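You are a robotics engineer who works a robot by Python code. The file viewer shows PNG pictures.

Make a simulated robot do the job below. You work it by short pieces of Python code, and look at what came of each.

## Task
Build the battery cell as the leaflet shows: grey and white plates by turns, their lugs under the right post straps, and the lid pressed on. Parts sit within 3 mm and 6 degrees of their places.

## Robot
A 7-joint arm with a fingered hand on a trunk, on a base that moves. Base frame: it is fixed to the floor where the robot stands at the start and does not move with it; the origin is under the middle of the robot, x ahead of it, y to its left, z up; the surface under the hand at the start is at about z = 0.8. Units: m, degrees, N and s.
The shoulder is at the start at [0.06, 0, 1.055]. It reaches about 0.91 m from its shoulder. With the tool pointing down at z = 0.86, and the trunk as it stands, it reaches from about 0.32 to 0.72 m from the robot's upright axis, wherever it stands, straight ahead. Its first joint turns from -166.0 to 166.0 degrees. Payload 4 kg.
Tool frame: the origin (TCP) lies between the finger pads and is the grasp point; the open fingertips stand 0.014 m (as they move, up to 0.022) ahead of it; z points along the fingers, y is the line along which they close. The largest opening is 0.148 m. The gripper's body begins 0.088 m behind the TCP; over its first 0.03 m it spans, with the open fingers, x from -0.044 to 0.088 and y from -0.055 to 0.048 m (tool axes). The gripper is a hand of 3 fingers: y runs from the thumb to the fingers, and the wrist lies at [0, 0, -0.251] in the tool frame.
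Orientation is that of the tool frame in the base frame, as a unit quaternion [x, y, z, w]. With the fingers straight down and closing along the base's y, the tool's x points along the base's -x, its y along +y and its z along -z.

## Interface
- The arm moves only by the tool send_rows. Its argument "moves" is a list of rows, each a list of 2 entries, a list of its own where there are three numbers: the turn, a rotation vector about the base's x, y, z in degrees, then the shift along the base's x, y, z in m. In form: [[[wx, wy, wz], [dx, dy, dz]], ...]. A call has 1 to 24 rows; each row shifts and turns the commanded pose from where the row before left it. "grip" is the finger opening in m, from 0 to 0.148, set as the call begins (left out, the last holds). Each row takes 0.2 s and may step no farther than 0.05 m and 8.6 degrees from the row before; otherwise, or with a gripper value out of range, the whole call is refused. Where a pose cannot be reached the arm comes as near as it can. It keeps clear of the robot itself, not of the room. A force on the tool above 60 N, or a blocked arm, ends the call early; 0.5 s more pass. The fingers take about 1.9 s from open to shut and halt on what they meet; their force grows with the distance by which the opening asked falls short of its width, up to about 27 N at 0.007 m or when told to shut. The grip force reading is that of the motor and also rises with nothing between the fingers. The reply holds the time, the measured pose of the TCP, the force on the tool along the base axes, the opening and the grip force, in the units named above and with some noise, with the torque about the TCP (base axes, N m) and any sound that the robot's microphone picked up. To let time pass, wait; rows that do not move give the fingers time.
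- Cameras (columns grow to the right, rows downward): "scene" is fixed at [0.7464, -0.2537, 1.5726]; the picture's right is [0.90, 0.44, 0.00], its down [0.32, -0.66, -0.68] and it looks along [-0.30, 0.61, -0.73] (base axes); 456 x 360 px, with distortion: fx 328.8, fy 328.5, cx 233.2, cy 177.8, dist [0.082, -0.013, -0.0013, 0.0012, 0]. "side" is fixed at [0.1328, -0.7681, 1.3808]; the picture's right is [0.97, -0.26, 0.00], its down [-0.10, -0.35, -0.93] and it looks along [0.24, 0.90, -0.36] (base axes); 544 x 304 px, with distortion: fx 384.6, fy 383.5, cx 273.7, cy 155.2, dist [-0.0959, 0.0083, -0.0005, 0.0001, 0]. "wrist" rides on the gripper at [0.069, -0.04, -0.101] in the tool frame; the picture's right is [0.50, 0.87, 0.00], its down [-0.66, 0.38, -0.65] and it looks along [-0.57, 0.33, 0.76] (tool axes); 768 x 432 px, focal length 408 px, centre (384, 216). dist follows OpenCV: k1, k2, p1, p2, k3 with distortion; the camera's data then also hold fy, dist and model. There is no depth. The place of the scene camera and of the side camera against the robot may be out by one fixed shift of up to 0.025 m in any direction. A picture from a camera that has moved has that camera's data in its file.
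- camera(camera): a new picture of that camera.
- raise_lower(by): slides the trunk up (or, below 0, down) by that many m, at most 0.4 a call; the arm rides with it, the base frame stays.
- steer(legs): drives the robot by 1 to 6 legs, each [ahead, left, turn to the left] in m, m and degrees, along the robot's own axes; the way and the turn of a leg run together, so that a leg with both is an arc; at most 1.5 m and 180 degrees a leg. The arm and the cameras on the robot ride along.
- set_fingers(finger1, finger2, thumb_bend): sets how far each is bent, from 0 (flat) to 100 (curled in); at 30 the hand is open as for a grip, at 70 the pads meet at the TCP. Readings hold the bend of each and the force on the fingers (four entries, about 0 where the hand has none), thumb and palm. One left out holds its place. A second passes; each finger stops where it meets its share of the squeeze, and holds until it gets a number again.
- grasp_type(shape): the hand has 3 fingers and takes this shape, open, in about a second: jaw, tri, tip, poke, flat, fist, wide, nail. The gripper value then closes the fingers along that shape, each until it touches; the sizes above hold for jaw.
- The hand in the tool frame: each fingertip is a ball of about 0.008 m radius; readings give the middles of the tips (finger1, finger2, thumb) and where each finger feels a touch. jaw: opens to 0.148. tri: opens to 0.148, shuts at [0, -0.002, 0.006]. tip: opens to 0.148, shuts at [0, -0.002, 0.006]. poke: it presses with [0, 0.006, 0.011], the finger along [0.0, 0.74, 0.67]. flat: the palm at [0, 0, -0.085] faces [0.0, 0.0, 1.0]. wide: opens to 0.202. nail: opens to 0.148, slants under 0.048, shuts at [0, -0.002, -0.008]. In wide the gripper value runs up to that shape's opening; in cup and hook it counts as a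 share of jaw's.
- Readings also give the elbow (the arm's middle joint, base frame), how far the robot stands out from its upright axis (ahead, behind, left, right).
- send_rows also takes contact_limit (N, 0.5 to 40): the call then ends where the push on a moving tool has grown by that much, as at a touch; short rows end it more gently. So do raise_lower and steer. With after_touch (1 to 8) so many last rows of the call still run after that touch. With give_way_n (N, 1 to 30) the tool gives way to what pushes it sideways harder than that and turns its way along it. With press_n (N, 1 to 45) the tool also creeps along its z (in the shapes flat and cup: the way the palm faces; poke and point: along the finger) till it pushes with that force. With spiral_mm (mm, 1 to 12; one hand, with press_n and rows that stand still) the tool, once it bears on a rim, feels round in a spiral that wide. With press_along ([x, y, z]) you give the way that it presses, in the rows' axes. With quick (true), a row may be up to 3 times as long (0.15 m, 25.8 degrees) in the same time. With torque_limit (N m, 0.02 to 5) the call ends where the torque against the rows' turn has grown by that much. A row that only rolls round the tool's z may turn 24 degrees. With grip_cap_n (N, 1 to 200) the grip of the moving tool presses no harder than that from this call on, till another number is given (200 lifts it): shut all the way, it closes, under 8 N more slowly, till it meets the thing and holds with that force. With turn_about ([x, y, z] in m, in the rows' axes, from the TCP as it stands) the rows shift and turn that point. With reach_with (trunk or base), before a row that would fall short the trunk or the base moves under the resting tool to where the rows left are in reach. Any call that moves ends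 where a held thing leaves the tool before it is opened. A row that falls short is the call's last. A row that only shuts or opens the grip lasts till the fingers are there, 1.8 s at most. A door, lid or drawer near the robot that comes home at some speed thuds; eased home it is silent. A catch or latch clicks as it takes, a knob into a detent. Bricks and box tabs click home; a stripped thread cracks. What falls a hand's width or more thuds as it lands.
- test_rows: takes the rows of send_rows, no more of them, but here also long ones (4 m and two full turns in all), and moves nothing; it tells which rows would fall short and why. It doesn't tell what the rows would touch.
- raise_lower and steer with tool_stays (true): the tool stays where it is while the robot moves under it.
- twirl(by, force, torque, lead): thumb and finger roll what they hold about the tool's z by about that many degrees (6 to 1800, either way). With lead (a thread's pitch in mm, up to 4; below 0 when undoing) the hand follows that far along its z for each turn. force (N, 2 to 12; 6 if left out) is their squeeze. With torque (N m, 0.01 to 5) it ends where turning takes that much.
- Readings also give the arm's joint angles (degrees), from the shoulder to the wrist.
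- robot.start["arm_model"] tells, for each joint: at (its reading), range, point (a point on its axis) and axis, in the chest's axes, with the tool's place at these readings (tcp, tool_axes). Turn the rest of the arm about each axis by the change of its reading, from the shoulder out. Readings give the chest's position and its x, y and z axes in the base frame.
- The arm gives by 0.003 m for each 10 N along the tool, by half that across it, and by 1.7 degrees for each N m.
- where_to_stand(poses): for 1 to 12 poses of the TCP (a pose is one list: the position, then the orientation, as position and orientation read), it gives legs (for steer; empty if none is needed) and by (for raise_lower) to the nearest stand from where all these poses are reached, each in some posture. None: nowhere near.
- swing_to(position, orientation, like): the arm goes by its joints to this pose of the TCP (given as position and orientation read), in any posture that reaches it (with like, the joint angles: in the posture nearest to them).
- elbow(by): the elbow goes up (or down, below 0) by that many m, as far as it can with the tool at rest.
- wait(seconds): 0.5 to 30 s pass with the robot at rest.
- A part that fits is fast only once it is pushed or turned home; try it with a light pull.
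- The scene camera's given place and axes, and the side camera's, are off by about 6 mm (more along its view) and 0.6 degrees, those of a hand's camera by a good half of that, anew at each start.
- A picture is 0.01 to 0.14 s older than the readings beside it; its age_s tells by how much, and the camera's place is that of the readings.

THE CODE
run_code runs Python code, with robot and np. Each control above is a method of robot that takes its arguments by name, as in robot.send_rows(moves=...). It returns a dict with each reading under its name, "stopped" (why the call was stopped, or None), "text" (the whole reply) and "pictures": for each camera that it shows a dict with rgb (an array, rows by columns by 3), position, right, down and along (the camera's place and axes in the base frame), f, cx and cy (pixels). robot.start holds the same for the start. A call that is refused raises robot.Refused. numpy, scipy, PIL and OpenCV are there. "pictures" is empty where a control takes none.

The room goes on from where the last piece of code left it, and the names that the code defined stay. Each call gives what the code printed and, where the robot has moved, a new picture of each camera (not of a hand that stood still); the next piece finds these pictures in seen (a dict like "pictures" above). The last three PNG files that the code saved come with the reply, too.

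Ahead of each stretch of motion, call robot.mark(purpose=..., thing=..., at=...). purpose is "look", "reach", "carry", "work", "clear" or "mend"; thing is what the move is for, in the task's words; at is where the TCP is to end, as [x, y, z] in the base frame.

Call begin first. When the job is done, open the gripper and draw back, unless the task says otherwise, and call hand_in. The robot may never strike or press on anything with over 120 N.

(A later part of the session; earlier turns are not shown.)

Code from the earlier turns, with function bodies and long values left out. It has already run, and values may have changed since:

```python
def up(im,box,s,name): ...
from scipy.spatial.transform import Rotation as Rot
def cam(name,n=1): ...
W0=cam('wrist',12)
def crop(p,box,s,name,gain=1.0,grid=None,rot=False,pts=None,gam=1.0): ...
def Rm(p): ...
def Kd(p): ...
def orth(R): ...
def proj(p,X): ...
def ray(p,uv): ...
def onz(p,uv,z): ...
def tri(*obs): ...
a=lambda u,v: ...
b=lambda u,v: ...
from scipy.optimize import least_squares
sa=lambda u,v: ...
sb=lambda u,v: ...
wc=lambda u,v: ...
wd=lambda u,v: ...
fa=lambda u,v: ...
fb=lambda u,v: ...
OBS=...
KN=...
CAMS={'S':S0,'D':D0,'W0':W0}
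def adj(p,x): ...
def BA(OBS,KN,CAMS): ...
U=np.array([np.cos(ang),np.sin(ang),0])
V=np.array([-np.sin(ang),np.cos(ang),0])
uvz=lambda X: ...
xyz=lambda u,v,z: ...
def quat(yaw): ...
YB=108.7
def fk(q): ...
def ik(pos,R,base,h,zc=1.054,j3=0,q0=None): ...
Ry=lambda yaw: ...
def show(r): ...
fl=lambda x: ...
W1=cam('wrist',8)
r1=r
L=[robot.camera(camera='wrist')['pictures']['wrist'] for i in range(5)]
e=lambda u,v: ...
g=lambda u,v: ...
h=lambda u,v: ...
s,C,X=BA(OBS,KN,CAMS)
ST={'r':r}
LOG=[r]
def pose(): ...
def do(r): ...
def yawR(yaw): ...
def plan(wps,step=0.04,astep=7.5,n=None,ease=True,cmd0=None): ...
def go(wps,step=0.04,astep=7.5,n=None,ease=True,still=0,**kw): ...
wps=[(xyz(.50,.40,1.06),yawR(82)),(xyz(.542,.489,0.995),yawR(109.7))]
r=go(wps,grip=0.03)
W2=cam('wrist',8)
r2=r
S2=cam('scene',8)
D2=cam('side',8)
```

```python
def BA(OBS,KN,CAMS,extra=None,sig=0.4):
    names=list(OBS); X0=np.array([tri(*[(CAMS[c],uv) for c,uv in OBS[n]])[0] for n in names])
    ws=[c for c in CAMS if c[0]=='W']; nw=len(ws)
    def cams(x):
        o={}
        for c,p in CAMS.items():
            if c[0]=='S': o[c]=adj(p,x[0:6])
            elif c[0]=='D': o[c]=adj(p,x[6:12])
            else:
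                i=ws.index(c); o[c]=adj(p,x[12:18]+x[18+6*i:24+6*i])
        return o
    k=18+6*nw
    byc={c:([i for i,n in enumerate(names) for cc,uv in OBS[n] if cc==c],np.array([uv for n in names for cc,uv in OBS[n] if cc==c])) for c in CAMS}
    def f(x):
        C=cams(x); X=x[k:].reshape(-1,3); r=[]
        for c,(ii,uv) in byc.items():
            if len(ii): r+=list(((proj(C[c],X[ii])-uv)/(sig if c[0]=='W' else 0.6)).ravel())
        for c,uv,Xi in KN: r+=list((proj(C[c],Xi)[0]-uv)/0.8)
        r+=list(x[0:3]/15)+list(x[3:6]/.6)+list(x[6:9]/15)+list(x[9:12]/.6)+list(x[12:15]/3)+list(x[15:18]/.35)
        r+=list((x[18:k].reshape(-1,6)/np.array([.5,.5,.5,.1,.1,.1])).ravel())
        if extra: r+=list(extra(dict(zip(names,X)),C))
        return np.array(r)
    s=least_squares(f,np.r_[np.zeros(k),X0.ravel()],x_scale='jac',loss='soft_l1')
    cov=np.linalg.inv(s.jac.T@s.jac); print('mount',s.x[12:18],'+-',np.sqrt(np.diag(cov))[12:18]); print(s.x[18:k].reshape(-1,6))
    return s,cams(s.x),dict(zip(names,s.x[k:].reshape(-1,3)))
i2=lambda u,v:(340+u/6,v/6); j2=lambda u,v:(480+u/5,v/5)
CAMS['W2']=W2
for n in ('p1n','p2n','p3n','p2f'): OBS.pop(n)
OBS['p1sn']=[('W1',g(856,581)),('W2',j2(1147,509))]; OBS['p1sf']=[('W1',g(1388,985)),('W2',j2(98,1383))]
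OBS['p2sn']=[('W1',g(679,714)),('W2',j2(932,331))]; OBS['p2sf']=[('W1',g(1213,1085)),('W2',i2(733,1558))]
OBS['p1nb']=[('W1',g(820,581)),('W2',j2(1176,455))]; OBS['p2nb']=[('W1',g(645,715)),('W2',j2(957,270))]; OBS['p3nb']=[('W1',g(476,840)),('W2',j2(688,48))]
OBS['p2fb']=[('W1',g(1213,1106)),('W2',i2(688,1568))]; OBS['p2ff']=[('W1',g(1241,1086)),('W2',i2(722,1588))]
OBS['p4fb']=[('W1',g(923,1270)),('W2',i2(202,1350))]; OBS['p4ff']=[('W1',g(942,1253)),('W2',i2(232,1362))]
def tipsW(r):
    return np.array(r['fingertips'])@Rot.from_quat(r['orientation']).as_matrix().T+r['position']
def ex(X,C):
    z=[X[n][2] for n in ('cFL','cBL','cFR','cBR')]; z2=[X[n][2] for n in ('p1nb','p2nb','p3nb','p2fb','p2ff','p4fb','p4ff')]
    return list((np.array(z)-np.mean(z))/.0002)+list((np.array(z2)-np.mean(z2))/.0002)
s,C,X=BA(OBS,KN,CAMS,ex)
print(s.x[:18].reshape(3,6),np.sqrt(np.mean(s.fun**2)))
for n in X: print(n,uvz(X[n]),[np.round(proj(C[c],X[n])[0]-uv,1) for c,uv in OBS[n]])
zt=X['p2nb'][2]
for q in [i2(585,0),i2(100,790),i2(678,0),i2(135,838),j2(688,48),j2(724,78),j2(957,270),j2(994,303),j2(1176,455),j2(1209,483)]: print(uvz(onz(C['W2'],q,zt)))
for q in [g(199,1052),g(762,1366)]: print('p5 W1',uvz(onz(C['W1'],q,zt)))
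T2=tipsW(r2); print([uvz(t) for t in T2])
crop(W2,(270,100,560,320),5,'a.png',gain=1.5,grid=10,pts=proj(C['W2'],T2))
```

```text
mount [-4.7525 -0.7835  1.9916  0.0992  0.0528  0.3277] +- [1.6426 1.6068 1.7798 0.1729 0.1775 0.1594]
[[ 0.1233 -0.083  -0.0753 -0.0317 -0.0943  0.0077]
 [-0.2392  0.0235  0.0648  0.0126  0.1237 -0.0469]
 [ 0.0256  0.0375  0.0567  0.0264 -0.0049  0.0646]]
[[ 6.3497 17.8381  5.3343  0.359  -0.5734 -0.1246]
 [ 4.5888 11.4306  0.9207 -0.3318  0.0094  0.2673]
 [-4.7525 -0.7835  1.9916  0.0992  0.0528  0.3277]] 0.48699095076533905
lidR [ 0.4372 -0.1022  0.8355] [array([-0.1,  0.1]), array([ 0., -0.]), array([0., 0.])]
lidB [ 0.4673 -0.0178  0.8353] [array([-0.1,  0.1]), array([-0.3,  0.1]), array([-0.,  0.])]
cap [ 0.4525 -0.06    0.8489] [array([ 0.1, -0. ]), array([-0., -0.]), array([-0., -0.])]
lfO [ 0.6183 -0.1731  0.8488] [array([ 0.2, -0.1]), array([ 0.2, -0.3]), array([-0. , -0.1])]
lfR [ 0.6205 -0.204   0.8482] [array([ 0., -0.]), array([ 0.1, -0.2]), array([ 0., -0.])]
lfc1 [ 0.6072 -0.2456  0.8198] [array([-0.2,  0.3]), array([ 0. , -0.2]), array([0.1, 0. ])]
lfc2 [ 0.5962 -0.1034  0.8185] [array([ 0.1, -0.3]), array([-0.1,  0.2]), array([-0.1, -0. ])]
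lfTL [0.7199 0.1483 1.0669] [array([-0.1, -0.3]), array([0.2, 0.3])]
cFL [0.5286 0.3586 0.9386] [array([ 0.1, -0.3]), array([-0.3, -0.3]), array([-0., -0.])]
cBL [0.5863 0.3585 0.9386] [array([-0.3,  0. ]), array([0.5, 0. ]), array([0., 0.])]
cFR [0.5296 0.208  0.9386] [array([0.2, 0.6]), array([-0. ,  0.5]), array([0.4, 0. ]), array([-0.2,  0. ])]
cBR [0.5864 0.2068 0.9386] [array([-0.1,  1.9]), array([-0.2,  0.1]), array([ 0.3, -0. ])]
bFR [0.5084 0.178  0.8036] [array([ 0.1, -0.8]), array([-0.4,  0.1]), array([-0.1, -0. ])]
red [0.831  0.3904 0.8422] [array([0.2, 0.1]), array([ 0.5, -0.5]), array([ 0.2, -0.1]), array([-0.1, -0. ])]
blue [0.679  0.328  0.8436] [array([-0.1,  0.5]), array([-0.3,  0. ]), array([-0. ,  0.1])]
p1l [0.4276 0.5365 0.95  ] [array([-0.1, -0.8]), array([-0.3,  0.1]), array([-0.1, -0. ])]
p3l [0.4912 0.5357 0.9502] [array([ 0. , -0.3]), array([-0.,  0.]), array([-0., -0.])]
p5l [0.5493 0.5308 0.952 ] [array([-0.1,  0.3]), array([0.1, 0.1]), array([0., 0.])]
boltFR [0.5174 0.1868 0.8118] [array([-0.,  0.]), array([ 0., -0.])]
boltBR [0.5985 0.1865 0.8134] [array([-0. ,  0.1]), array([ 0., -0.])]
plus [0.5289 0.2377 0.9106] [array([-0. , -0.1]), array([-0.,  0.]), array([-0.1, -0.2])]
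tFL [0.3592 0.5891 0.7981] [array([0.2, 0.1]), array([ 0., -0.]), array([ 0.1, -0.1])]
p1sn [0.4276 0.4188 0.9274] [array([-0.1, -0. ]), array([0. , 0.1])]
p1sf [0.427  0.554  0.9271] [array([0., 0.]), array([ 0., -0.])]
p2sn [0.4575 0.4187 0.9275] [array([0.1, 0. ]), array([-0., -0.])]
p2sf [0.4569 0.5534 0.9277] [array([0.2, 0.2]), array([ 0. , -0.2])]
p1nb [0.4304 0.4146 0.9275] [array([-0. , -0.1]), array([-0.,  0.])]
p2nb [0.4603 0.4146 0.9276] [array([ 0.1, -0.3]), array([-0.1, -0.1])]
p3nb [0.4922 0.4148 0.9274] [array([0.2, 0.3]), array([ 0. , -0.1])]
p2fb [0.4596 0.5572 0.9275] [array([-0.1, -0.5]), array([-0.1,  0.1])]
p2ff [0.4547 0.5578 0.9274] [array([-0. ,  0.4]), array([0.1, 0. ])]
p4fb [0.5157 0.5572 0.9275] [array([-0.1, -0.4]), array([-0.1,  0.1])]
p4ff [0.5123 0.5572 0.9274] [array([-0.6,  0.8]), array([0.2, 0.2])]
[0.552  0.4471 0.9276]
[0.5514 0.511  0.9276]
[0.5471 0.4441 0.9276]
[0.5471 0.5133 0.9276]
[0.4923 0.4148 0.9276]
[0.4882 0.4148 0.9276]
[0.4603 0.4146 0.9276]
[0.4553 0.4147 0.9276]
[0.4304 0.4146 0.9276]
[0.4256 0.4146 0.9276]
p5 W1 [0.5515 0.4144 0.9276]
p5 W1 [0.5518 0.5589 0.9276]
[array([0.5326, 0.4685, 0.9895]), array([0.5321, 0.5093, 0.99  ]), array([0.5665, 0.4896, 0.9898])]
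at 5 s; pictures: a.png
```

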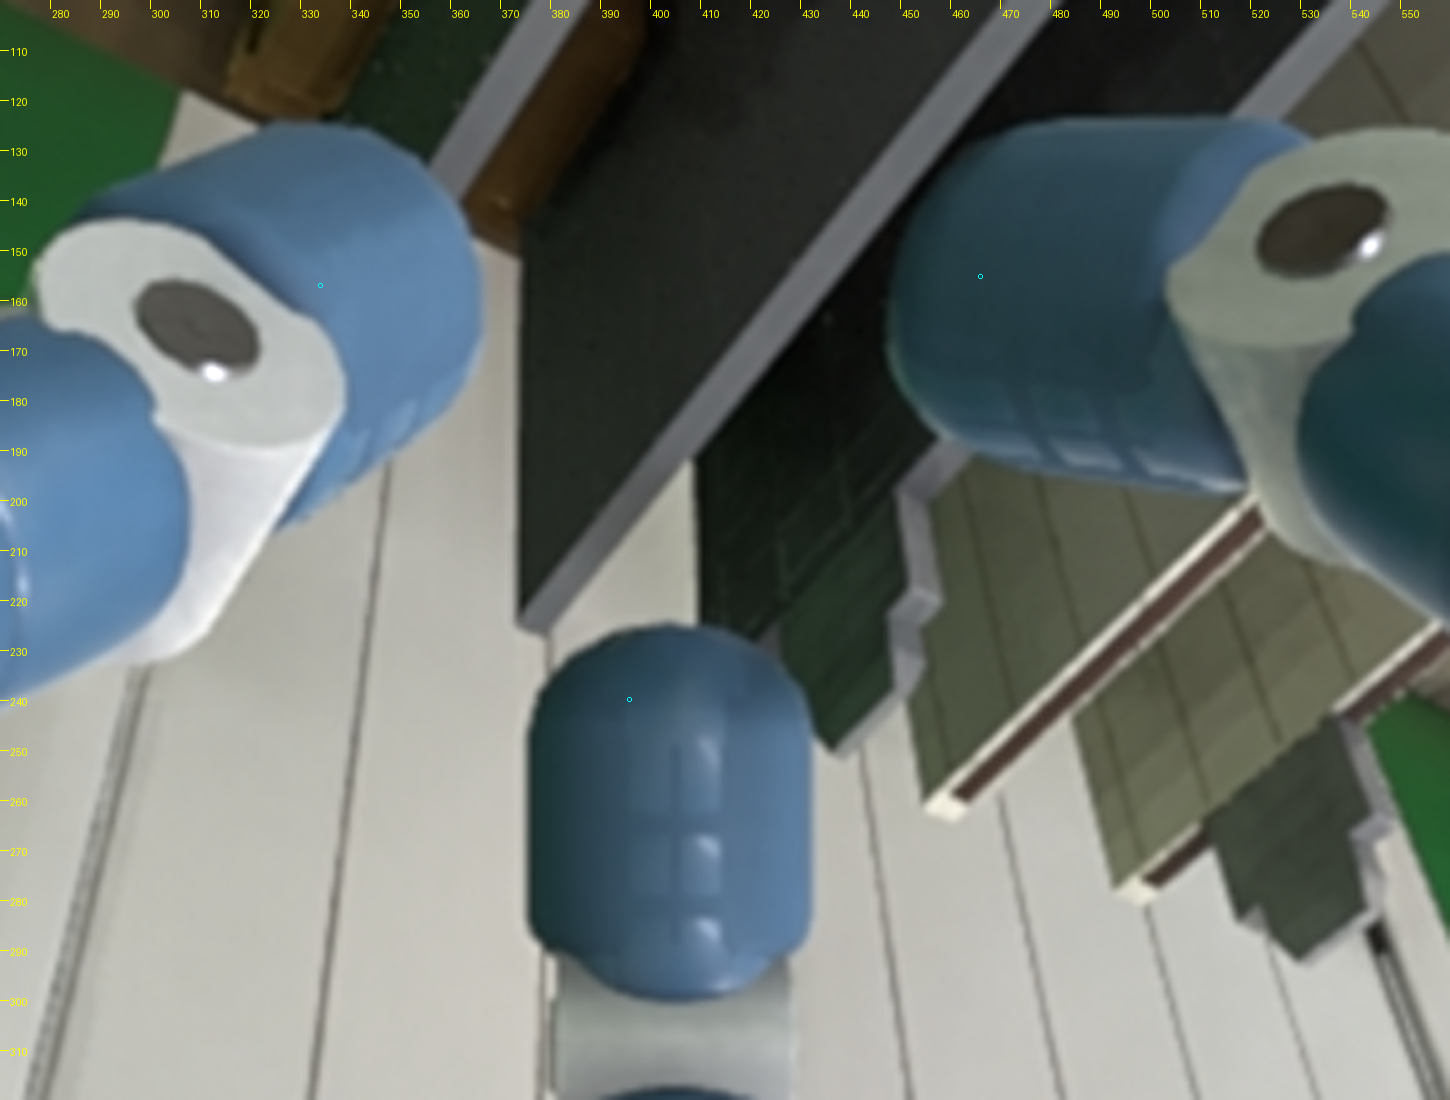

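```python
def toolcam(p,r):
    R=Rot.from_quat(r['orientation']).as_matrix(); q=dict(p)
    q['position']=R.T@(p['position']-np.array(r['position']))
    for k in ('right','down','along'): q[k]=R.T@p[k]
    return q
for p,rr in ((W0,robot.start),(W1,r1),(W2,r2)):
    t=toolcam(p,rr); print(t['position'],t['right'],t['down'],t['along'])
# finger 2 centre line, from blue silhouettes
def edges(p,v,u0,u1):
    im=p['f32']; bl=(im[v-1:v+2,:,2]-im[v-1:v+2,:,0]).mean(0)/(im[v-1:v+2].sum(2).mean(0)+1)
    seg=bl[u0:u1]; th=seg.max()*0.4; idx=np.where(seg>th)[0]; return u0+idx[0],u0+idx[-1]+1
for v in (335,345,355,390,410): print('W1',v,edges(W1,v,360,440),edges(W0,v,360,440))
crop(W1,(360,310,440,432),8,'a.png',gain=1.5,grid=10)
crop(W1,(30,0,200,130),6,'b.png',gain=1.3,grid=10)
crop(W1,(630,0,768,130),6,'c.png',gain=1.3,grid=10)
```

```text
[ 0.0675 -0.0398 -0.0996] [0.5004 0.8658 0.0019] [-0.6532  0.3791 -0.6554] [-0.5681  0.3267  0.7553]
[ 0.0686 -0.0403 -0.1003] [0.5005 0.8657 0.0005] [-0.6547  0.3789 -0.6541] [-0.5665  0.3272  0.7564]
[ 0.0698 -0.0405 -0.1014] [0.4974 0.8675 0.0005] [-0.6549  0.3759 -0.6556] [-0.5691  0.3258  0.755 ]
W1 335 (np.int64(379), np.int64(440)) (np.int64(380), np.int64(420))
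W1 345 (np.int64(377), np.int64(440)) (np.int64(378), np.int64(422))
W1 355 (np.int64(361), np.int64(440)) (np.int64(378), np.int64(423))
W1 390 (np.int64(377), np.int64(440)) (np.int64(381), np.int64(440))
W1 410 (np.int64(377), np.int64(440)) (np.int64(378), np.int64(425))
at 5 s; pictures: a.png, b.png, c.png
```

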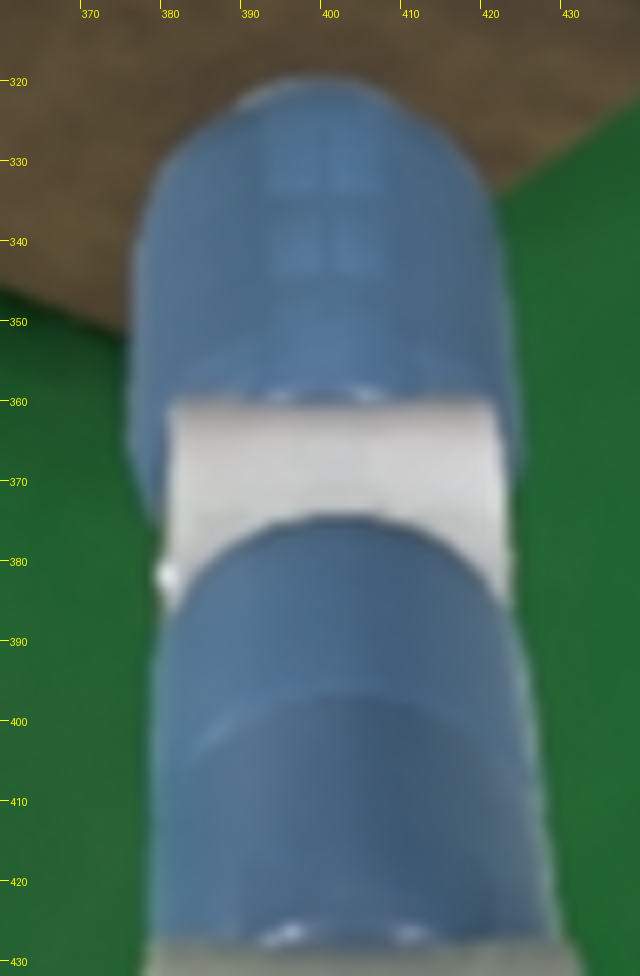

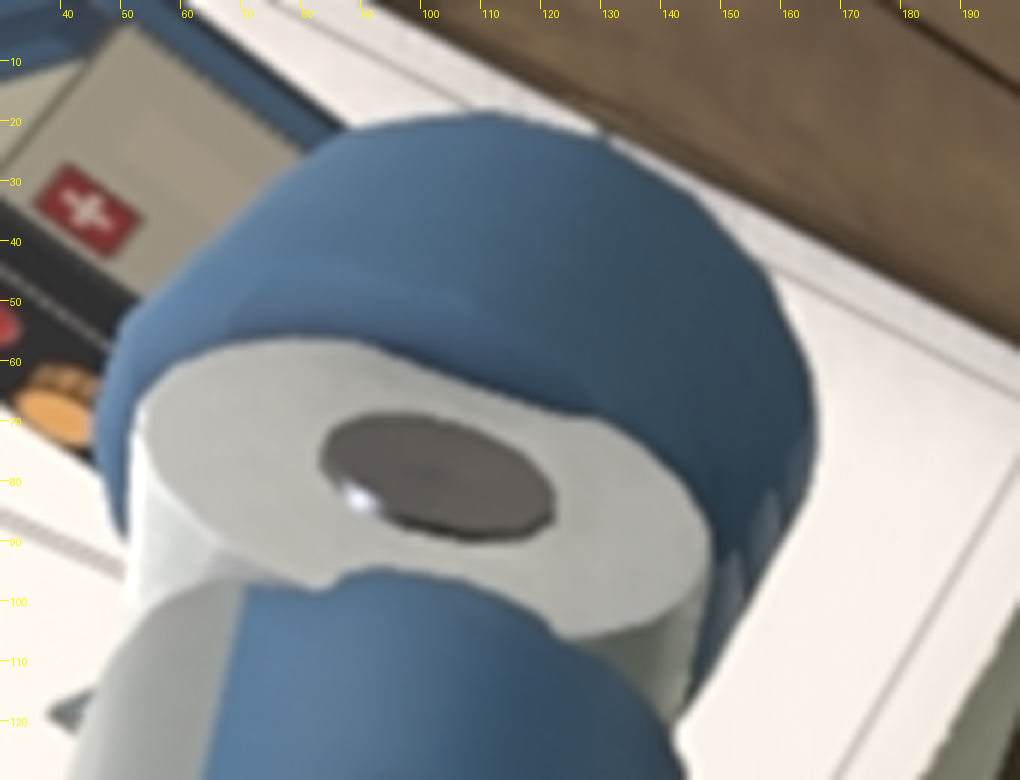

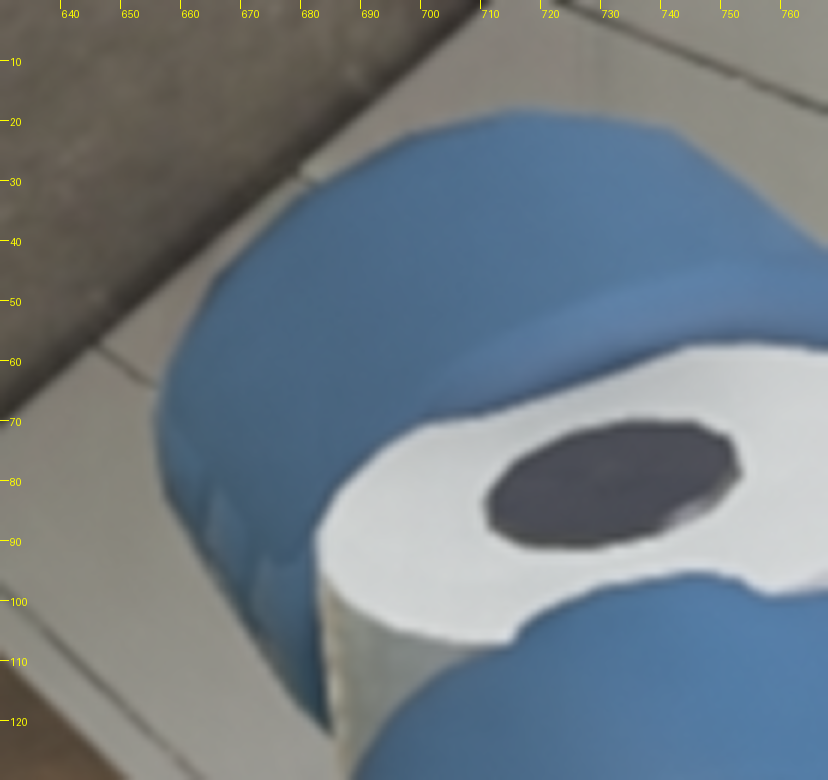

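```python
# nominal mount in the tool frame (mean of the given ones), and camera pose from both readings
MP=np.array([0.069,-0.04,-0.101]); MP=np.array([0.0688,-0.0399,-0.1007])
MR=orth(np.mean([Rm(toolcam(p,rr)) for p,rr in ((W0,robot.start),(W1,r1),(W2,r2))],0))
TC={'position':MP,'right':MR[0],'down':MR[1],'along':MR[2],'f':407.6,'cx':384.,'cy':216.}
def fuse(p,r,w=0.5):
    R=Rot.from_quat(r['orientation']).as_matrix(); q=dict(p); q['r']=r; q['given']={k:p[k] for k in ('position','right','down','along')}
    q['position']=w*p['position']+(1-w)*(np.array(r['position'])+R@MP)
    q['right'],q['down'],q['along']=orth(w*Rm(p)+(1-w)*MR@R.T); return q
CAMS['W0']=fuse(W0,robot.start); CAMS['W1']=fuse(W1,r1); CAMS['W2']=fuse(W2,r2)
def symc(x):
    c=adj(TC,x); o=[]
    tO=np.array(robot.start['fingertips']); tC=np.array(r2['fingertips'])
    pO=proj(c,tO); pC=proj(c,tC)
    o+=[(pO[1,0]-400.3)/1.0,(pC[1,0]-404)/1.0,((pC[0,0]+pC[2,0])/2-407.1)/1.0,((pO[0,0]+pO[2,0])/2-411.5)/1.5,(pO[0,1]-pO[2,1]-0.3)/1.0]
    return o
def BA(OBS,KN,CAMS,extra=None,sig=0.4):
    names=list(OBS); X0=np.array([tri(*[(CAMS[c],uv) for c,uv in OBS[n]])[0] for n in names])
    ws=[c for c in CAMS if c[0]=='W']; nw=len(ws)
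    def cams(x):
        o={}
        for c,p in CAMS.items():
            if c[0]=='S': o[c]=adj(p,x[0:6])
            elif c[0]=='D': o[c]=adj(p,x[6:12])
            else:
                i=ws.index(c); o[c]=adj(p,x[12:18]+x[18+6*i:24+6*i])
        return o
    k=18+6*nw
    byc={c:([i for i,n in enumerate(names) for cc,uv in OBS[n] if cc==c],np.array([uv for n in names for cc,uv in OBS[n] if cc==c])) for c in CAMS}
    def f(x):
        C=cams(x); X=x[k:].reshape(-1,3); r=[]
        for c,(ii,uv) in byc.items():
            if len(ii): r+=list(((proj(C[c],X[ii])-uv)/(sig if c[0]=='W' else 0.6)).ravel())
        for c,uv,Xi in KN: r+=list((proj(C[c],Xi)[0]-uv)/1.5)
        r+=list(x[0:3]/15)+list(x[3:6]/.6)+list(x[6:9]/15)+list(x[9:12]/.6)+list(x[12:15]/4)+list(x[15:18]/.35)+symc(x[12:18])
        r+=list((x[18:k].reshape(-1,6)/np.array([.5,.5,.5,.1,.1,.1])).ravel())
        if extra: r+=list(extra(dict(zip(names,X)),C))
        return np.array(r)
    s=least_squares(f,np.r_[np.zeros(k),X0.ravel()],x_scale='jac',loss='soft_l1')
    cov=np.linalg.inv(s.jac.T@s.jac); print('mount',s.x[12:18],'+-',np.sqrt(np.diag(cov))[12:18]); print(s.x[18:k].reshape(-1,6))
    return s,cams(s.x),dict(zip(names,s.x[k:].reshape(-1,3)))
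s,C,X=BA(OBS,KN,CAMS,ex)
print(s.x[:18].reshape(3,6),np.sqrt(np.mean(s.fun**2)),symc(s.x[12:18]))
for n in X: print(n,uvz(X[n]),[np.round(proj(C[c],X[n])[0]-uv,1) for c,uv in OBS[n]])
zt=X['p2nb'][2]
for q in [i2(585,0),i2(100,790),i2(678,0),i2(135,838),j2(688,48),j2(724,78),j2(957,270),j2(994,303),j2(1176,455),j2(1209,483)]: print(uvz(onz(C['W2'],q,zt)))
for q in [g(199,1052),g(762,1366)]: print('p5 W1',uvz(onz(C['W1'],q,zt)))
MX=s.x[12:18]; TCc=adj(TC,MX)
print(proj(TCc,robot.start['fingertips']),proj(TCc,r2['fingertips']))
def sphere_pts(c,P,rho):
    d=P-c['position']; D=np.linalg.norm(d); d/=D; e1=np.cross(d,[0,0,1.]); e1/=np.linalg.norm(e1); e2=np.cross(d,e1)
    t=np.linspace(0,2*np.pi,40); return proj(c,P+rho*(np.outer(np.cos(t),e1)+np.outer(np.sin(t),e2)))
crop(W2,(270,100,560,320),5,'a.png',gain=1.5,grid=10,pts=np.vstack([sphere_pts(TCc,np.array(t),.008) for t in r2['fingertips']]))
crop(W1,(0,0,768,432),2,'b.png',gain=1.5,pts=np.vstack([sphere_pts(TCc,np.array(t),.008) for t in r1['fingertips']]))
```

```text
mount [-7.072  -1.2226  0.7789  0.0876  0.0588  0.2754] +- [0.4574 1.8073 1.9399 0.1711 0.1436 0.0928]
[[ 0.0949  0.0568  0.0369 -0.01   -0.0565  0.0169]
 [ 0.0175 -0.0426  0.033  -0.0002  0.0447 -0.0462]
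 [-0.0152 -0.0309 -0.0355  0.0196 -0.002   0.0654]]
[[ 6.9711 18.7828  1.2621  0.3753 -0.5219 -0.2733]
 [ 3.0247 10.327  -4.4038 -0.2779 -0.107   0.2162]
 [-7.072  -1.2226  0.7789  0.0876  0.0588  0.2754]] 0.5273021502809727 [np.float64(-0.7766575454102735), np.float64(-2.0620624290809246), np.float64(0.2460619861979012), np.float64(3.148064030188531), np.float64(-0.26047871262274497)]
lidR [ 0.4364 -0.1047  0.836 ] [array([-0.1,  0.1]), array([ 0.1, -0. ]), array([0., 0.])]
lidB [ 0.4667 -0.0201  0.8357] [array([-0.1,  0.1]), array([-0.2,  0.1]), array([-0.,  0.])]
cap [ 0.4518 -0.0624  0.8494] [array([0., 0.]), array([ 0., -0.]), array([ 0., -0.])]
lfO [ 0.6179 -0.176   0.849 ] [array([ 0.1, -0.1]), array([ 0.2, -0.3]), array([-0. , -0.1])]
lfR [ 0.6201 -0.207   0.8484] [array([-0.,  0.]), array([ 0.1, -0.1]), array([ 0., -0.])]
lfc1 [ 0.6067 -0.2487  0.8199] [array([-0.2,  0.3]), array([ 0. , -0.2]), array([0.1, 0. ])]
lfc2 [ 0.5959 -0.1061  0.8187] [array([ 0.1, -0.3]), array([-0.1,  0.2]), array([-0.1,  0. ])]
lfTL [0.7208 0.1462 1.0676] [array([-0.1, -0.3]), array([0.3, 0.3])]
cFL [0.5289 0.3568 0.9392] [array([ 0. , -0.3]), array([-0.2, -0.3]), array([-0., -0.])]
cBL [0.5867 0.3567 0.9392] [array([-0.3,  0. ]), array([0.5, 0. ]), array([0., 0.])]
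cFR [0.5297 0.2061 0.9392] [array([0.1, 0.6]), array([0. , 0.5]), array([0.3, 0. ]), array([-0.2,  0. ])]
cBR [0.5865 0.2049 0.9392] [array([-0.2,  1.9]), array([-0.2,  0.1]), array([ 0.2, -0. ])]
bFR [0.5083 0.1761 0.8039] [array([ 0.1, -0.8]), array([-0.4,  0.1]), array([-0.1, -0. ])]
red [0.8322 0.3888 0.8422] [array([ 0.3, -0.1]), array([ 0.4, -0.5]), array([ 0.2, -0.3]), array([-0.1,  0. ])]
blue [0.6796 0.3263 0.8437] [array([-0.1,  0.4]), array([-0.4, -0. ]), array([-0. ,  0.1])]
p1l [0.428  0.5356 0.9505] [array([-0.1, -0.7]), array([-0.3,  0.1]), array([-0.1, -0. ])]
p3l [0.4917 0.5347 0.9506] [array([ 0. , -0.2]), array([-0.,  0.]), array([-0., -0.])]
p5l [0.5501 0.5299 0.9524] [array([-0.1,  0.3]), array([0.1, 0.1]), array([0., 0.])]
boltFR [0.5175 0.185  0.812 ] [array([-0. ,  0.1]), array([ 0.1, -0. ])]
boltBR [0.5988 0.1846 0.8134] [array([-0.,  0.]), array([ 0., -0.])]
plus [0.5289 0.2358 0.9113] [array([-0., -0.]), array([0., 0.]), array([-0.1, -0.2])]
tFL [0.3593 0.5885 0.7984] [array([0.3, 0.2]), array([ 0., -0.]), array([ 0.1, -0.2])]
p1sn [0.4283 0.4191 0.9259] [array([-0.1, -0. ]), array([0. , 0.1])]
p1sf [0.4279 0.5556 0.9258] [array([-0., -0.]), array([-0.,  0.])]
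p2sn [0.4586 0.4191 0.9261] [array([0.1, 0. ]), array([-0. , -0.1])]
p2sf [0.458  0.555  0.9264] [array([0.2, 0.2]), array([ 0. , -0.2])]
p1nb [0.4312 0.4149 0.9261] [array([-0. , -0.1]), array([-0., -0.])]
p2nb [0.4614 0.415  0.9262] [array([ 0.1, -0.3]), array([-0.1, -0.1])]
p3nb [0.4936 0.4152 0.926 ] [array([0.2, 0.4]), array([ 0.1, -0.1])]
p2fb [0.4607 0.559  0.9261] [array([-0.1, -0.6]), array([-0.1,  0.1])]
p2ff [0.4558 0.5595 0.926 ] [array([-0. ,  0.3]), array([0.1, 0. ])]
p4fb [0.5173 0.5589 0.9261] [array([-0. , -0.4]), array([-0.1,  0. ])]
p4ff [0.5139 0.5589 0.926 ] [array([-0.5,  0.7]), array([0.2, 0.2])]
[0.554  0.4478 0.9262]
[0.5534 0.5124 0.9262]
[0.549  0.4448 0.9262]
[0.549  0.5147 0.9262]
[0.4937 0.4152 0.9262]
[0.4896 0.4152 0.9262]
[0.4613 0.415  0.9262]
[0.4564 0.415  0.9262]
[0.4312 0.4149 0.9262]
[0.4263 0.4149 0.9262]
p5 W1 [0.5533 0.4146 0.9262]
p5 W1 [0.5538 0.5606 0.9262]
[[691.064   61.0919]
 [399.5233 332.3764]
 [141.3802  61.0524]] [[473.328  156.2518]
 [401.9379 240.7548]
 [341.3641 158.0757]]
at 5 s; pictures: a.png, b.png
```

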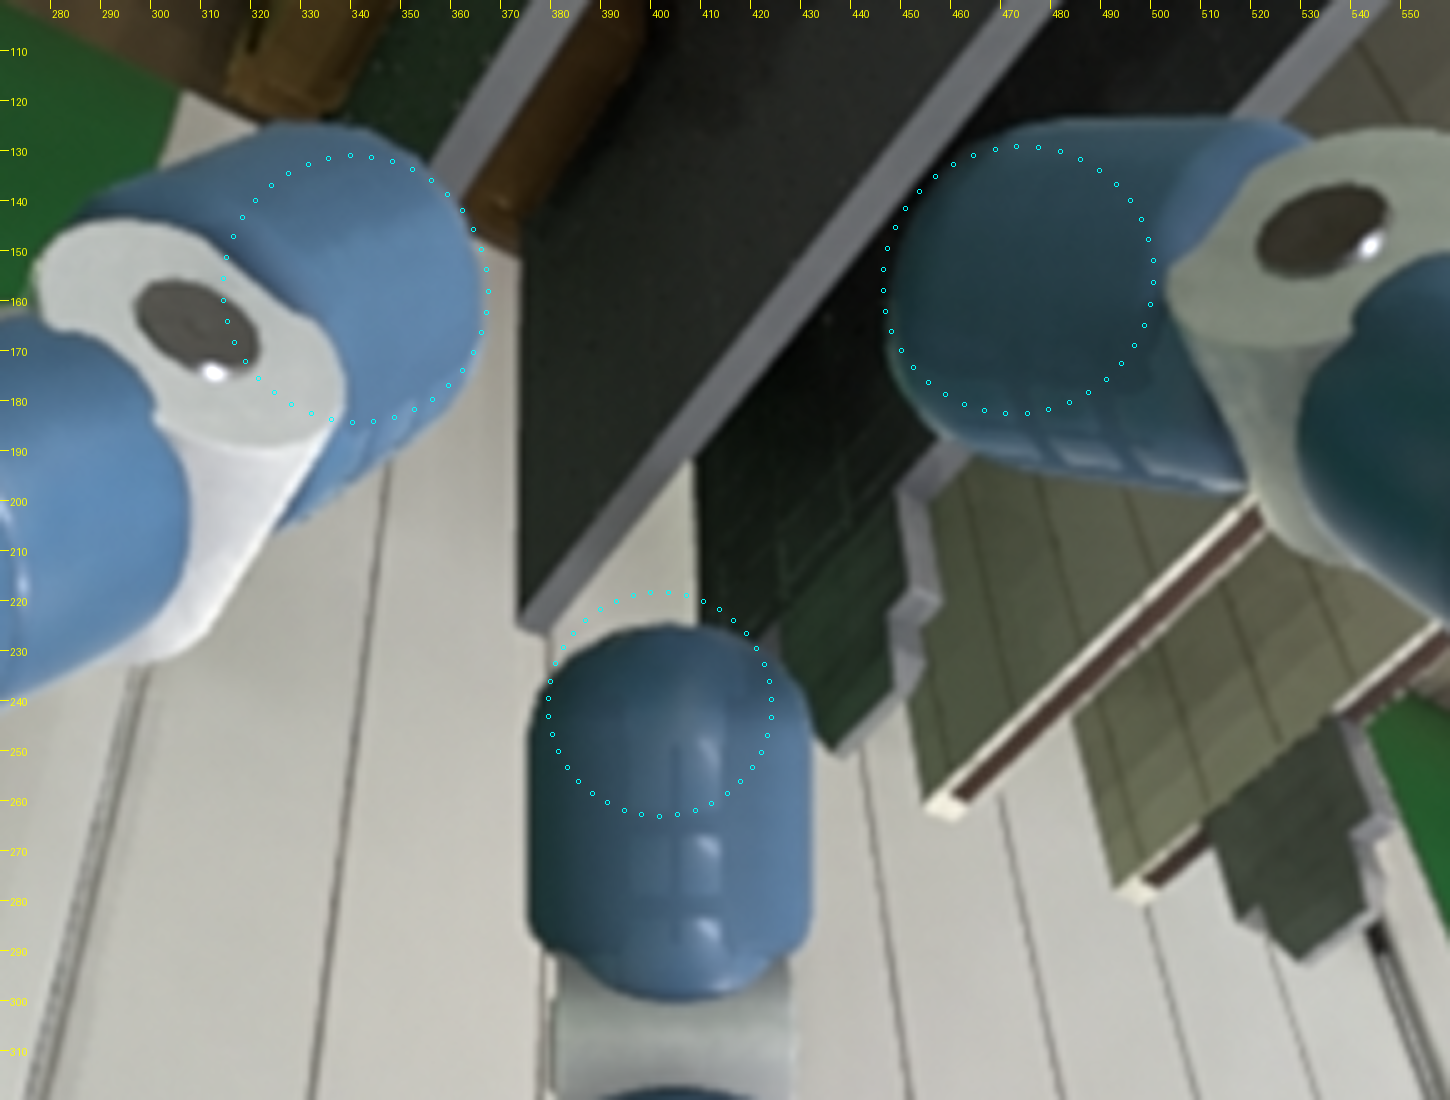

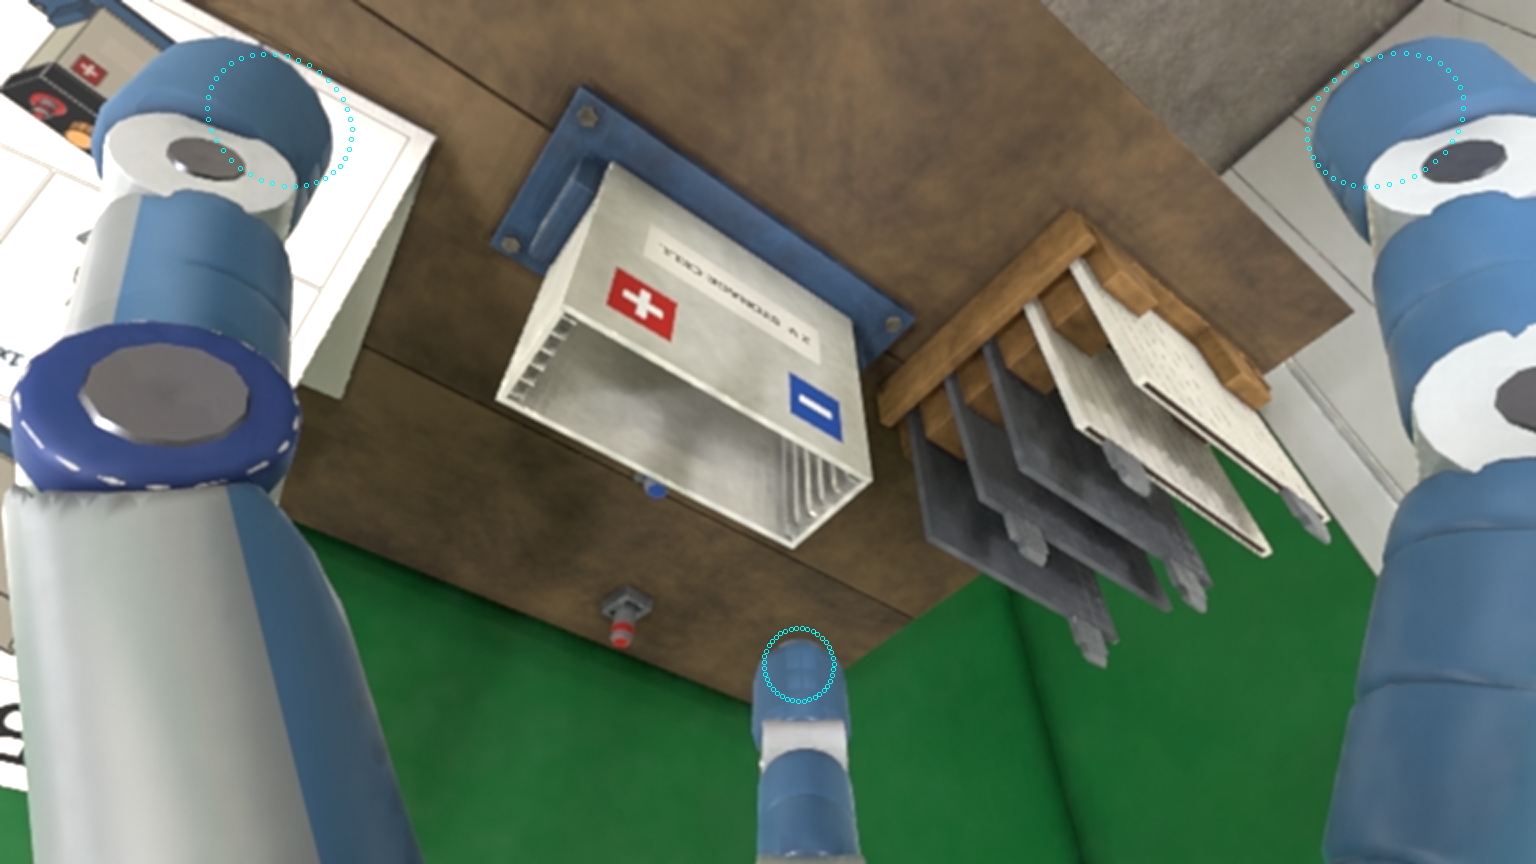

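```python
def onplane(c,uv,n,d):
    v=ray(c,uv); n=np.array(n,float); return c['position']+v*(d-n@c['position'])/(n@v)
for xo in (0.008,0.01): print(onplane(TCc,(309.5,165.5),[1,0,0],xo),onplane(TCc,(185,204),[1,0,0],xo+.001), onplane(TCc,(103,79.5),[1,0,0],xo),onplane(TCc,(82.5,197),[1,0,0],xo+.001))
for q in [(300,65),(368,125),(328,180),(192,345),(155,393),(105,315)]: print('lug4',uvz(onplane(C['W2'],j2(*q),U,0.5173)))
for q in [(378,250),(255,390)]: print('lug4 tip',uvz(onplane(C['W2'],j2(*q),U,0.5162)))
for q in [(800,440),(882,520),(841,560),(696,691),(659,722),(585,640)]: print('lug2',uvz(onplane(C['W2'],j2(*q),U,0.4605)))
for q in [(890,635),(768,740)]: print('lug2 tip',uvz(onplane(C['W2'],j2(*q),U,0.4595)))
Sc,Dc=C['S'],C['D']
for q in [(190+515/9,10+575/9),(190+540/9,10+538/9),(190+598/9,10+463/9),(190+570/9,10+360/9)]: print('thumb',uvz(onplane(Sc,q,V,0.4896))-uvz(np.array(r2['position'])))
```

```text
[ 0.008  -0.0342 -0.0164] [ 0.009  -0.0539 -0.0444] [ 0.008  -0.0791 -0.0191] [ 0.009  -0.0668 -0.0507]
[ 0.01   -0.0347 -0.0193] [ 0.011  -0.0536 -0.0463] [ 0.01   -0.078  -0.0219] [ 0.011  -0.0661 -0.0524]
lug4 [0.5173 0.4313 0.9248]
lug4 [0.5173 0.431  0.9411]
lug4 [0.5173 0.4351 0.9418]
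lug4 [0.5173 0.449  0.9419]
lug4 [0.5173 0.4532 0.9423]
lug4 [0.5173 0.4536 0.9252]
lug4 tip [0.5162 0.4359 0.9527]
lug4 tip [0.5162 0.4474 0.9525]
lug2 [0.4605 0.4307 0.9271]
lug2 [0.4605 0.431  0.9418]
lug2 [0.4605 0.4349 0.9421]
lug2 [0.4605 0.4489 0.9422]
lug2 [0.4605 0.4526 0.942 ]
lug2 [0.4605 0.4531 0.9268]
lug2 tip [0.4595 0.4363 0.9513]
lug2 tip [0.4595 0.4474 0.9513]
thumb [ 0.0244  0.0001 -0.0031]
thumb [0.0329 0.0001 0.0118]
thumb [0.0519 0.0001 0.0412]
thumb [0.0402 0.0001 0.0773]
at 5 s; pictures: none, as the robot has not moved
```

```python
def fingerpts(r):
    # centre line (radial, z in tool) for tip radius r
    k=(0.0238-r)/0.01
    J=np.array([[r+0.001,0.003],[r+0.0107+0.002*k,-0.018+0.001*k],[r+0.030+0.005*k,-0.045+0.003*k],[0.040,-0.085]])
    t=np.linspace(0,1,12)[:,None]; Lp=np.vstack([J[i]*(1-t)+J[i+1]*t for i in range(3)])
    out=[]
    for az in (30,150,270):
        az=np.radians(az); out.append(np.c_[Lp[:,0]*np.cos(az),Lp[:,0]*np.sin(az),Lp[:,1]])
    return out
def boxd(P,lo,hi): return np.linalg.norm(np.maximum(np.maximum(lo-P,P-hi),0),axis=1)
def plateboxes(u,t,side,vc=0.487,zt=0.927):
    vl=vc+side*0.045
    return [(np.array([u-t/2,vc-.072,.81]),np.array([u+t/2,vc+.072,zt])),(np.array([u-.002,vl-.011,zt]),np.array([u+.002,vl+.011,zt+.015])),(np.array([u-.002,vl-.007,zt]),np.array([u+.002,vl+.007,zt+.0255]))]
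def clear(tcp,yaw,r,boxes):
    R=yawR(yaw).as_matrix(); o=[]
    for F in fingerpts(r):
        Pw=F@R.T+xyz(*tcp); Pu=np.c_[Pw@U,Pw@V,Pw[:,2]]
        o.append(min(boxd(Pu,lo,hi).min() for lo,hi in boxes)-0.0103)
    return np.round(np.array(o)*1000,1)
b4=plateboxes(.5155,.004,-1); b5=plateboxes(.5512,.004,1)
for dv in (0,0.005,0.008):
  for z in (0.9225,0.9245):
    for rr in (0.0238,0.020,0.0143):
        print(dv,z,rr,clear((.5465,.487+dv,z),YB,rr,b4),clear((.5465,.487+dv,z),YB,rr,b5))
```

```text
0 0.9225 0.0238 [-3.3  4.2 43.5] [4.8 4.8 7.8]
0 0.9225 0.02 [-2.3  5.8 39.7] [2.9 2.9 4. ]
0 0.9225 0.0143 [-1.1  8.1 34. ] [ 0.   0.  -1.7]
0 0.9245 0.0238 [-2.6  4.7 43.5] [4.8 4.8 7.8]
0 0.9245 0.02 [-1.6  6.3 39.7] [2.9 2.9 4. ]
0 0.9245 0.0143 [-0.1  8.7 34. ] [ 0.   0.  -1.7]
0.005 0.9225 0.0238 [-2.3  4.2 43.5] [4.8 4.8 7.8]
0.005 0.9225 0.02 [-1.1  5.8 39.7] [2.9 2.9 4. ]
0.005 0.9225 0.0143 [ 0.5  8.1 34. ] [ 0.   0.  -1.7]
0.005 0.9245 0.0238 [-1.3  4.7 43.5] [4.8 4.8 7.8]
0.005 0.9245 0.02 [-0.   6.3 39.7] [2.9 2.9 4. ]
0.005 0.9245 0.0143 [ 1.6  8.7 34. ] [ 0.   0.  -1.7]
0.008 0.9225 0.0238 [-0.9  4.2 43.5] [4.8 4.8 7.8]
0.008 0.9225 0.02 [ 0.4  5.8 39.7] [2.9 2.9 4. ]
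0.008 0.9225 0.0143 [ 1.9  8.1 34. ] [ 0.   0.  -1.7]
0.008 0.9245 0.0238 [ 0.3  4.7 43.5] [4.8 4.8 7.8]
0.008 0.9245 0.02 [ 1.6  6.3 39.7] [2.9 2.9 4. ]
0.008 0.9245 0.0143 [ 3.2  8.7 34. ] [ 0.   0.  -1.7]
at 5 s; pictures: none, as the robot has not moved
```

```python
robot.mark(purpose='reach',thing='grey plate',at=fl(xyz(.547,.495,.9245)))
r=go([(xyz(.547,.495,0.945),yawR(108.9))],step=0.03,grip=0.023)
W3=fuse(cam('wrist',6),r); c=adj(W3,MX)
pts=proj(c,[xyz(u,v,.9265) for u in (.549,.5535,.5135,.5175) for v in np.linspace(.415,.559,12)])
crop(W3,(200,0,640,330),3,'a.png',gain=1.6,grid=20,pts=pts)
```

```text
stopped None; time 6.0; position [0.3587, 0.6436, 0.9455]; orientation [0.815, -0.579, -0.001, 0.003]; ft_force [-0.4, -0.1, 0.4]; moment [0.01, -0.01, 0.03]; finger_gap 0.0233; grasp_force 0.0; finger forces [0.0, 0.0, 0.1, 0.0, 0.0, 0.1]; fingertips [[0.0093, 0.0052, 0.0019], [-0.0088, 0.0049, 0.0019], [0.0, -0.0127, 0.0023]]; joint angles [-17.9, 39.9, 24.7, 77.0, -16.8, 67.0, -129.7]; robot x, y, heading [0.0194, 0.1567, 25.5]; trunk travel left (down, up) [-0.49, 0.1]; 
uvz [0.5461 0.4946 0.9455] yaw 109.22 z [-0.006  -0.0019 -1.    ]
["joints allow a turn about the tool's z of: [340.0, -60.0]"]
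at 6 s; pictures: scene, wrist, side, a.png
```

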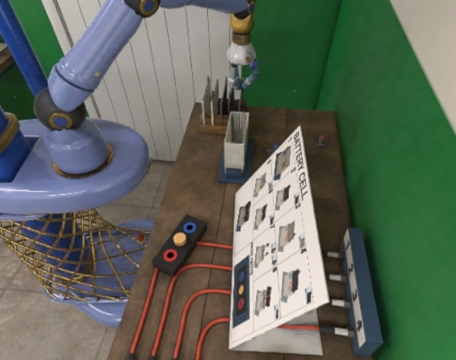

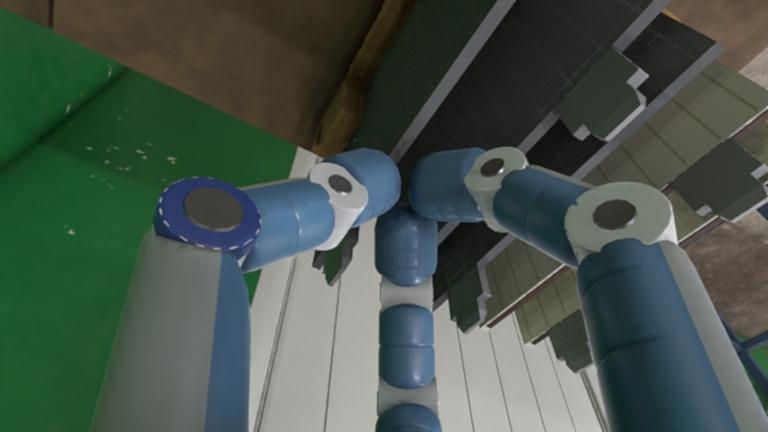

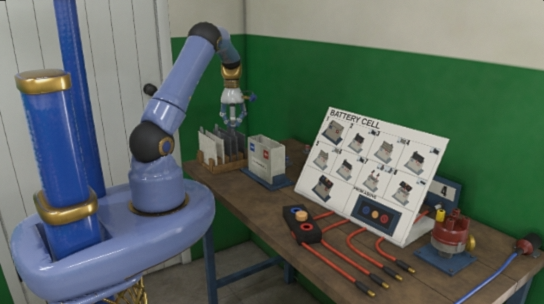

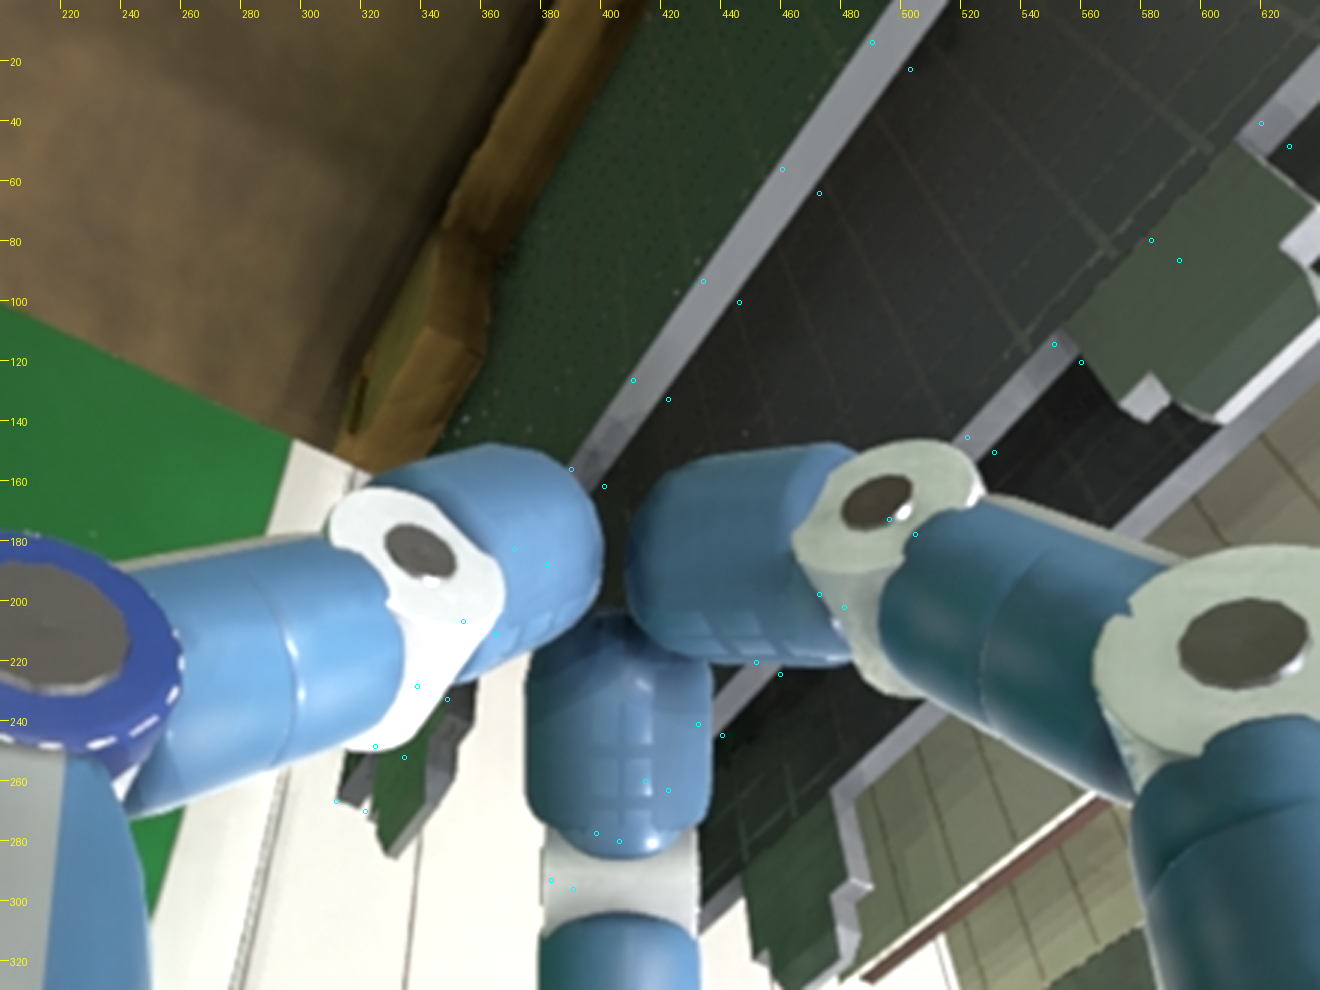

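```python
print(r2['text']); print(r['text'])
print([m for m in dir(robot) if not m.startswith('_')])
Wx=cam('wrist',2); print(np.abs(Wx['f32']-r['pictures']['wrist']['rgb']).mean())
S3=cam('scene',6)
crop(S3,(190,20,290,130),9,'b.png',gain=1.3,grid=10)
```

```text
time: 5.1
position: [0.3571, 0.6376, 0.9951]
orientation: [0.817, -0.576, 0.002, -0.002]
ft_force: [0.0, 0.5, -0.8]
moment: [-0.01, -0.01, -0.01]
finger_gap: 0.0316
grasp_force: 0.0
shape: jaw
bend: [62.0, 62.0, 62.0]
finger forces: [0.0, 0.1, 0.0, 0.0, 0.0, 0.0]
fingertips: [[0.0208, 0.0104, 0.0056], [-0.02, 0.0103, 0.005], [0.0002, -0.0238, 0.0054]]
joint angles: [-17.2, 35.8, 25.5, 74.7, -15.5, 72.6, -131.3]
elbow: [0.2297, 0.3437, 1.3108]
joints allow a turn about the tool's z of: [340.0, -60.0]
trunk travel left (down, up): [-0.49, 0.1]
robot x, y, heading: [0.0194, 0.1567, 25.5]
stands out: [0.577, 0.339, 0.355, 0.308]
chest position: [0.0211, 0.1538, 1.0545]
chest axes: [[0.9041, 0.4273, -0.0001], [-0.4273, 0.9041, -0.0001], [0.0, 0.0001, 1.0]]
time: 6.0
position: [0.3587, 0.6436, 0.9455]
orientation: [0.815, -0.579, -0.001, 0.003]
ft_force: [-0.4, -0.1, 0.4]
moment: [0.01, -0.01, 0.03]
finger_gap: 0.0233
grasp_force: 0.0
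shape: jaw
bend: [70.0, 70.0, 64.0]
finger forces: [0.0, 0.0, 0.1, 0.0, 0.0, 0.1]
fingertips: [[0.0093, 0.0052, 0.0019], [-0.0088, 0.0049, 0.0019], [0.0, -0.0127, 0.0023]]
joint angles: [-17.9, 39.9, 24.7, 77.0, -16.8, 67.0, -129.7]
elbow: [0.2422, 0.3551, 1.2895]
joints allow a turn about the tool's z of: [340.0, -60.0]
trunk travel left (down, up): [-0.49, 0.1]
robot x, y, heading: [0.0194, 0.1567, 25.5]
stands out: [0.577, 0.339, 0.355, 0.308]
chest position: [0.021, 0.1537, 1.0546]
chest axes: [[0.9041, 0.4273, 0.0001], [-0.4273, 0.9041, -0.0001], [-0.0001, 0.0, 1.0]]
['Refused', 'start']
Traceback (most recent call last):
  File "code19", line 4, in <module>
    Wx=cam('wrist',2); print(np.abs(Wx['f32']-r['pictures']['wrist']['rgb']).mean())
                                              ~~~~~~~~~~~~~^^^^^^^^^
KeyError: 'wrist'
at 6 s; pictures: none, as the robot has not moved
```

```python
r3=r
r=go([(xyz(.5482,.496,0.943),yawR(108.9))],n=1,still=2,grip=0.028)
print(r['bend'])
W4=fuse(cam('wrist',6),r); c=adj(W4,MX)
pts=proj(c,[xyz(u,v,.9265) for u in (.549,.5535,.5135,.5175) for v in np.linspace(.415,.559,12)])
crop(W4,(200,0,640,330),3,'a.png',gain=1.6,grid=20,pts=pts)
print(toolcam(W3['given'],r3)['position'],toolcam(W4['given'],r)['position'])
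```

```text
stopped None; time 6.7; position [0.3601, 0.6464, 0.9434]; orientation [0.812, -0.583, 0.002, -0.002]; ft_force [0.1, 0.1, -0.5]; moment [0.03, 0.02, 0.0]; finger_gap 0.0292; grasp_force 0.0; finger forces [0.0, 0.1, 0.1, 0.0, 0.1, 0.1]; fingertips [[0.0187, 0.0108, 0.0066], [-0.019, 0.0107, 0.0065], [-0.0001, -0.0228, 0.0061]]; joint angles [-18.2, 40.1, 24.4, 76.9, -17.1, 66.3, -129.0]; robot x, y, heading [0.0194, 0.1567, 25.5]; trunk travel left (down, up) [-0.49, 0.1]; 
uvz [0.5483 0.4968 0.9434] yaw 108.64 z [ 0.0056 -0.0009 -1.    ]
['mean force: [0.36, -0.13, 0.26]', "joints allow a turn about the tool's z of: [340.0, -60.0]"]
[62.0, 63.0, 62.0]
[ 0.0701 -0.041  -0.1016] [ 0.0695 -0.0416 -0.1006]
at 7 s; pictures: scene, wrist, side, a.png
```

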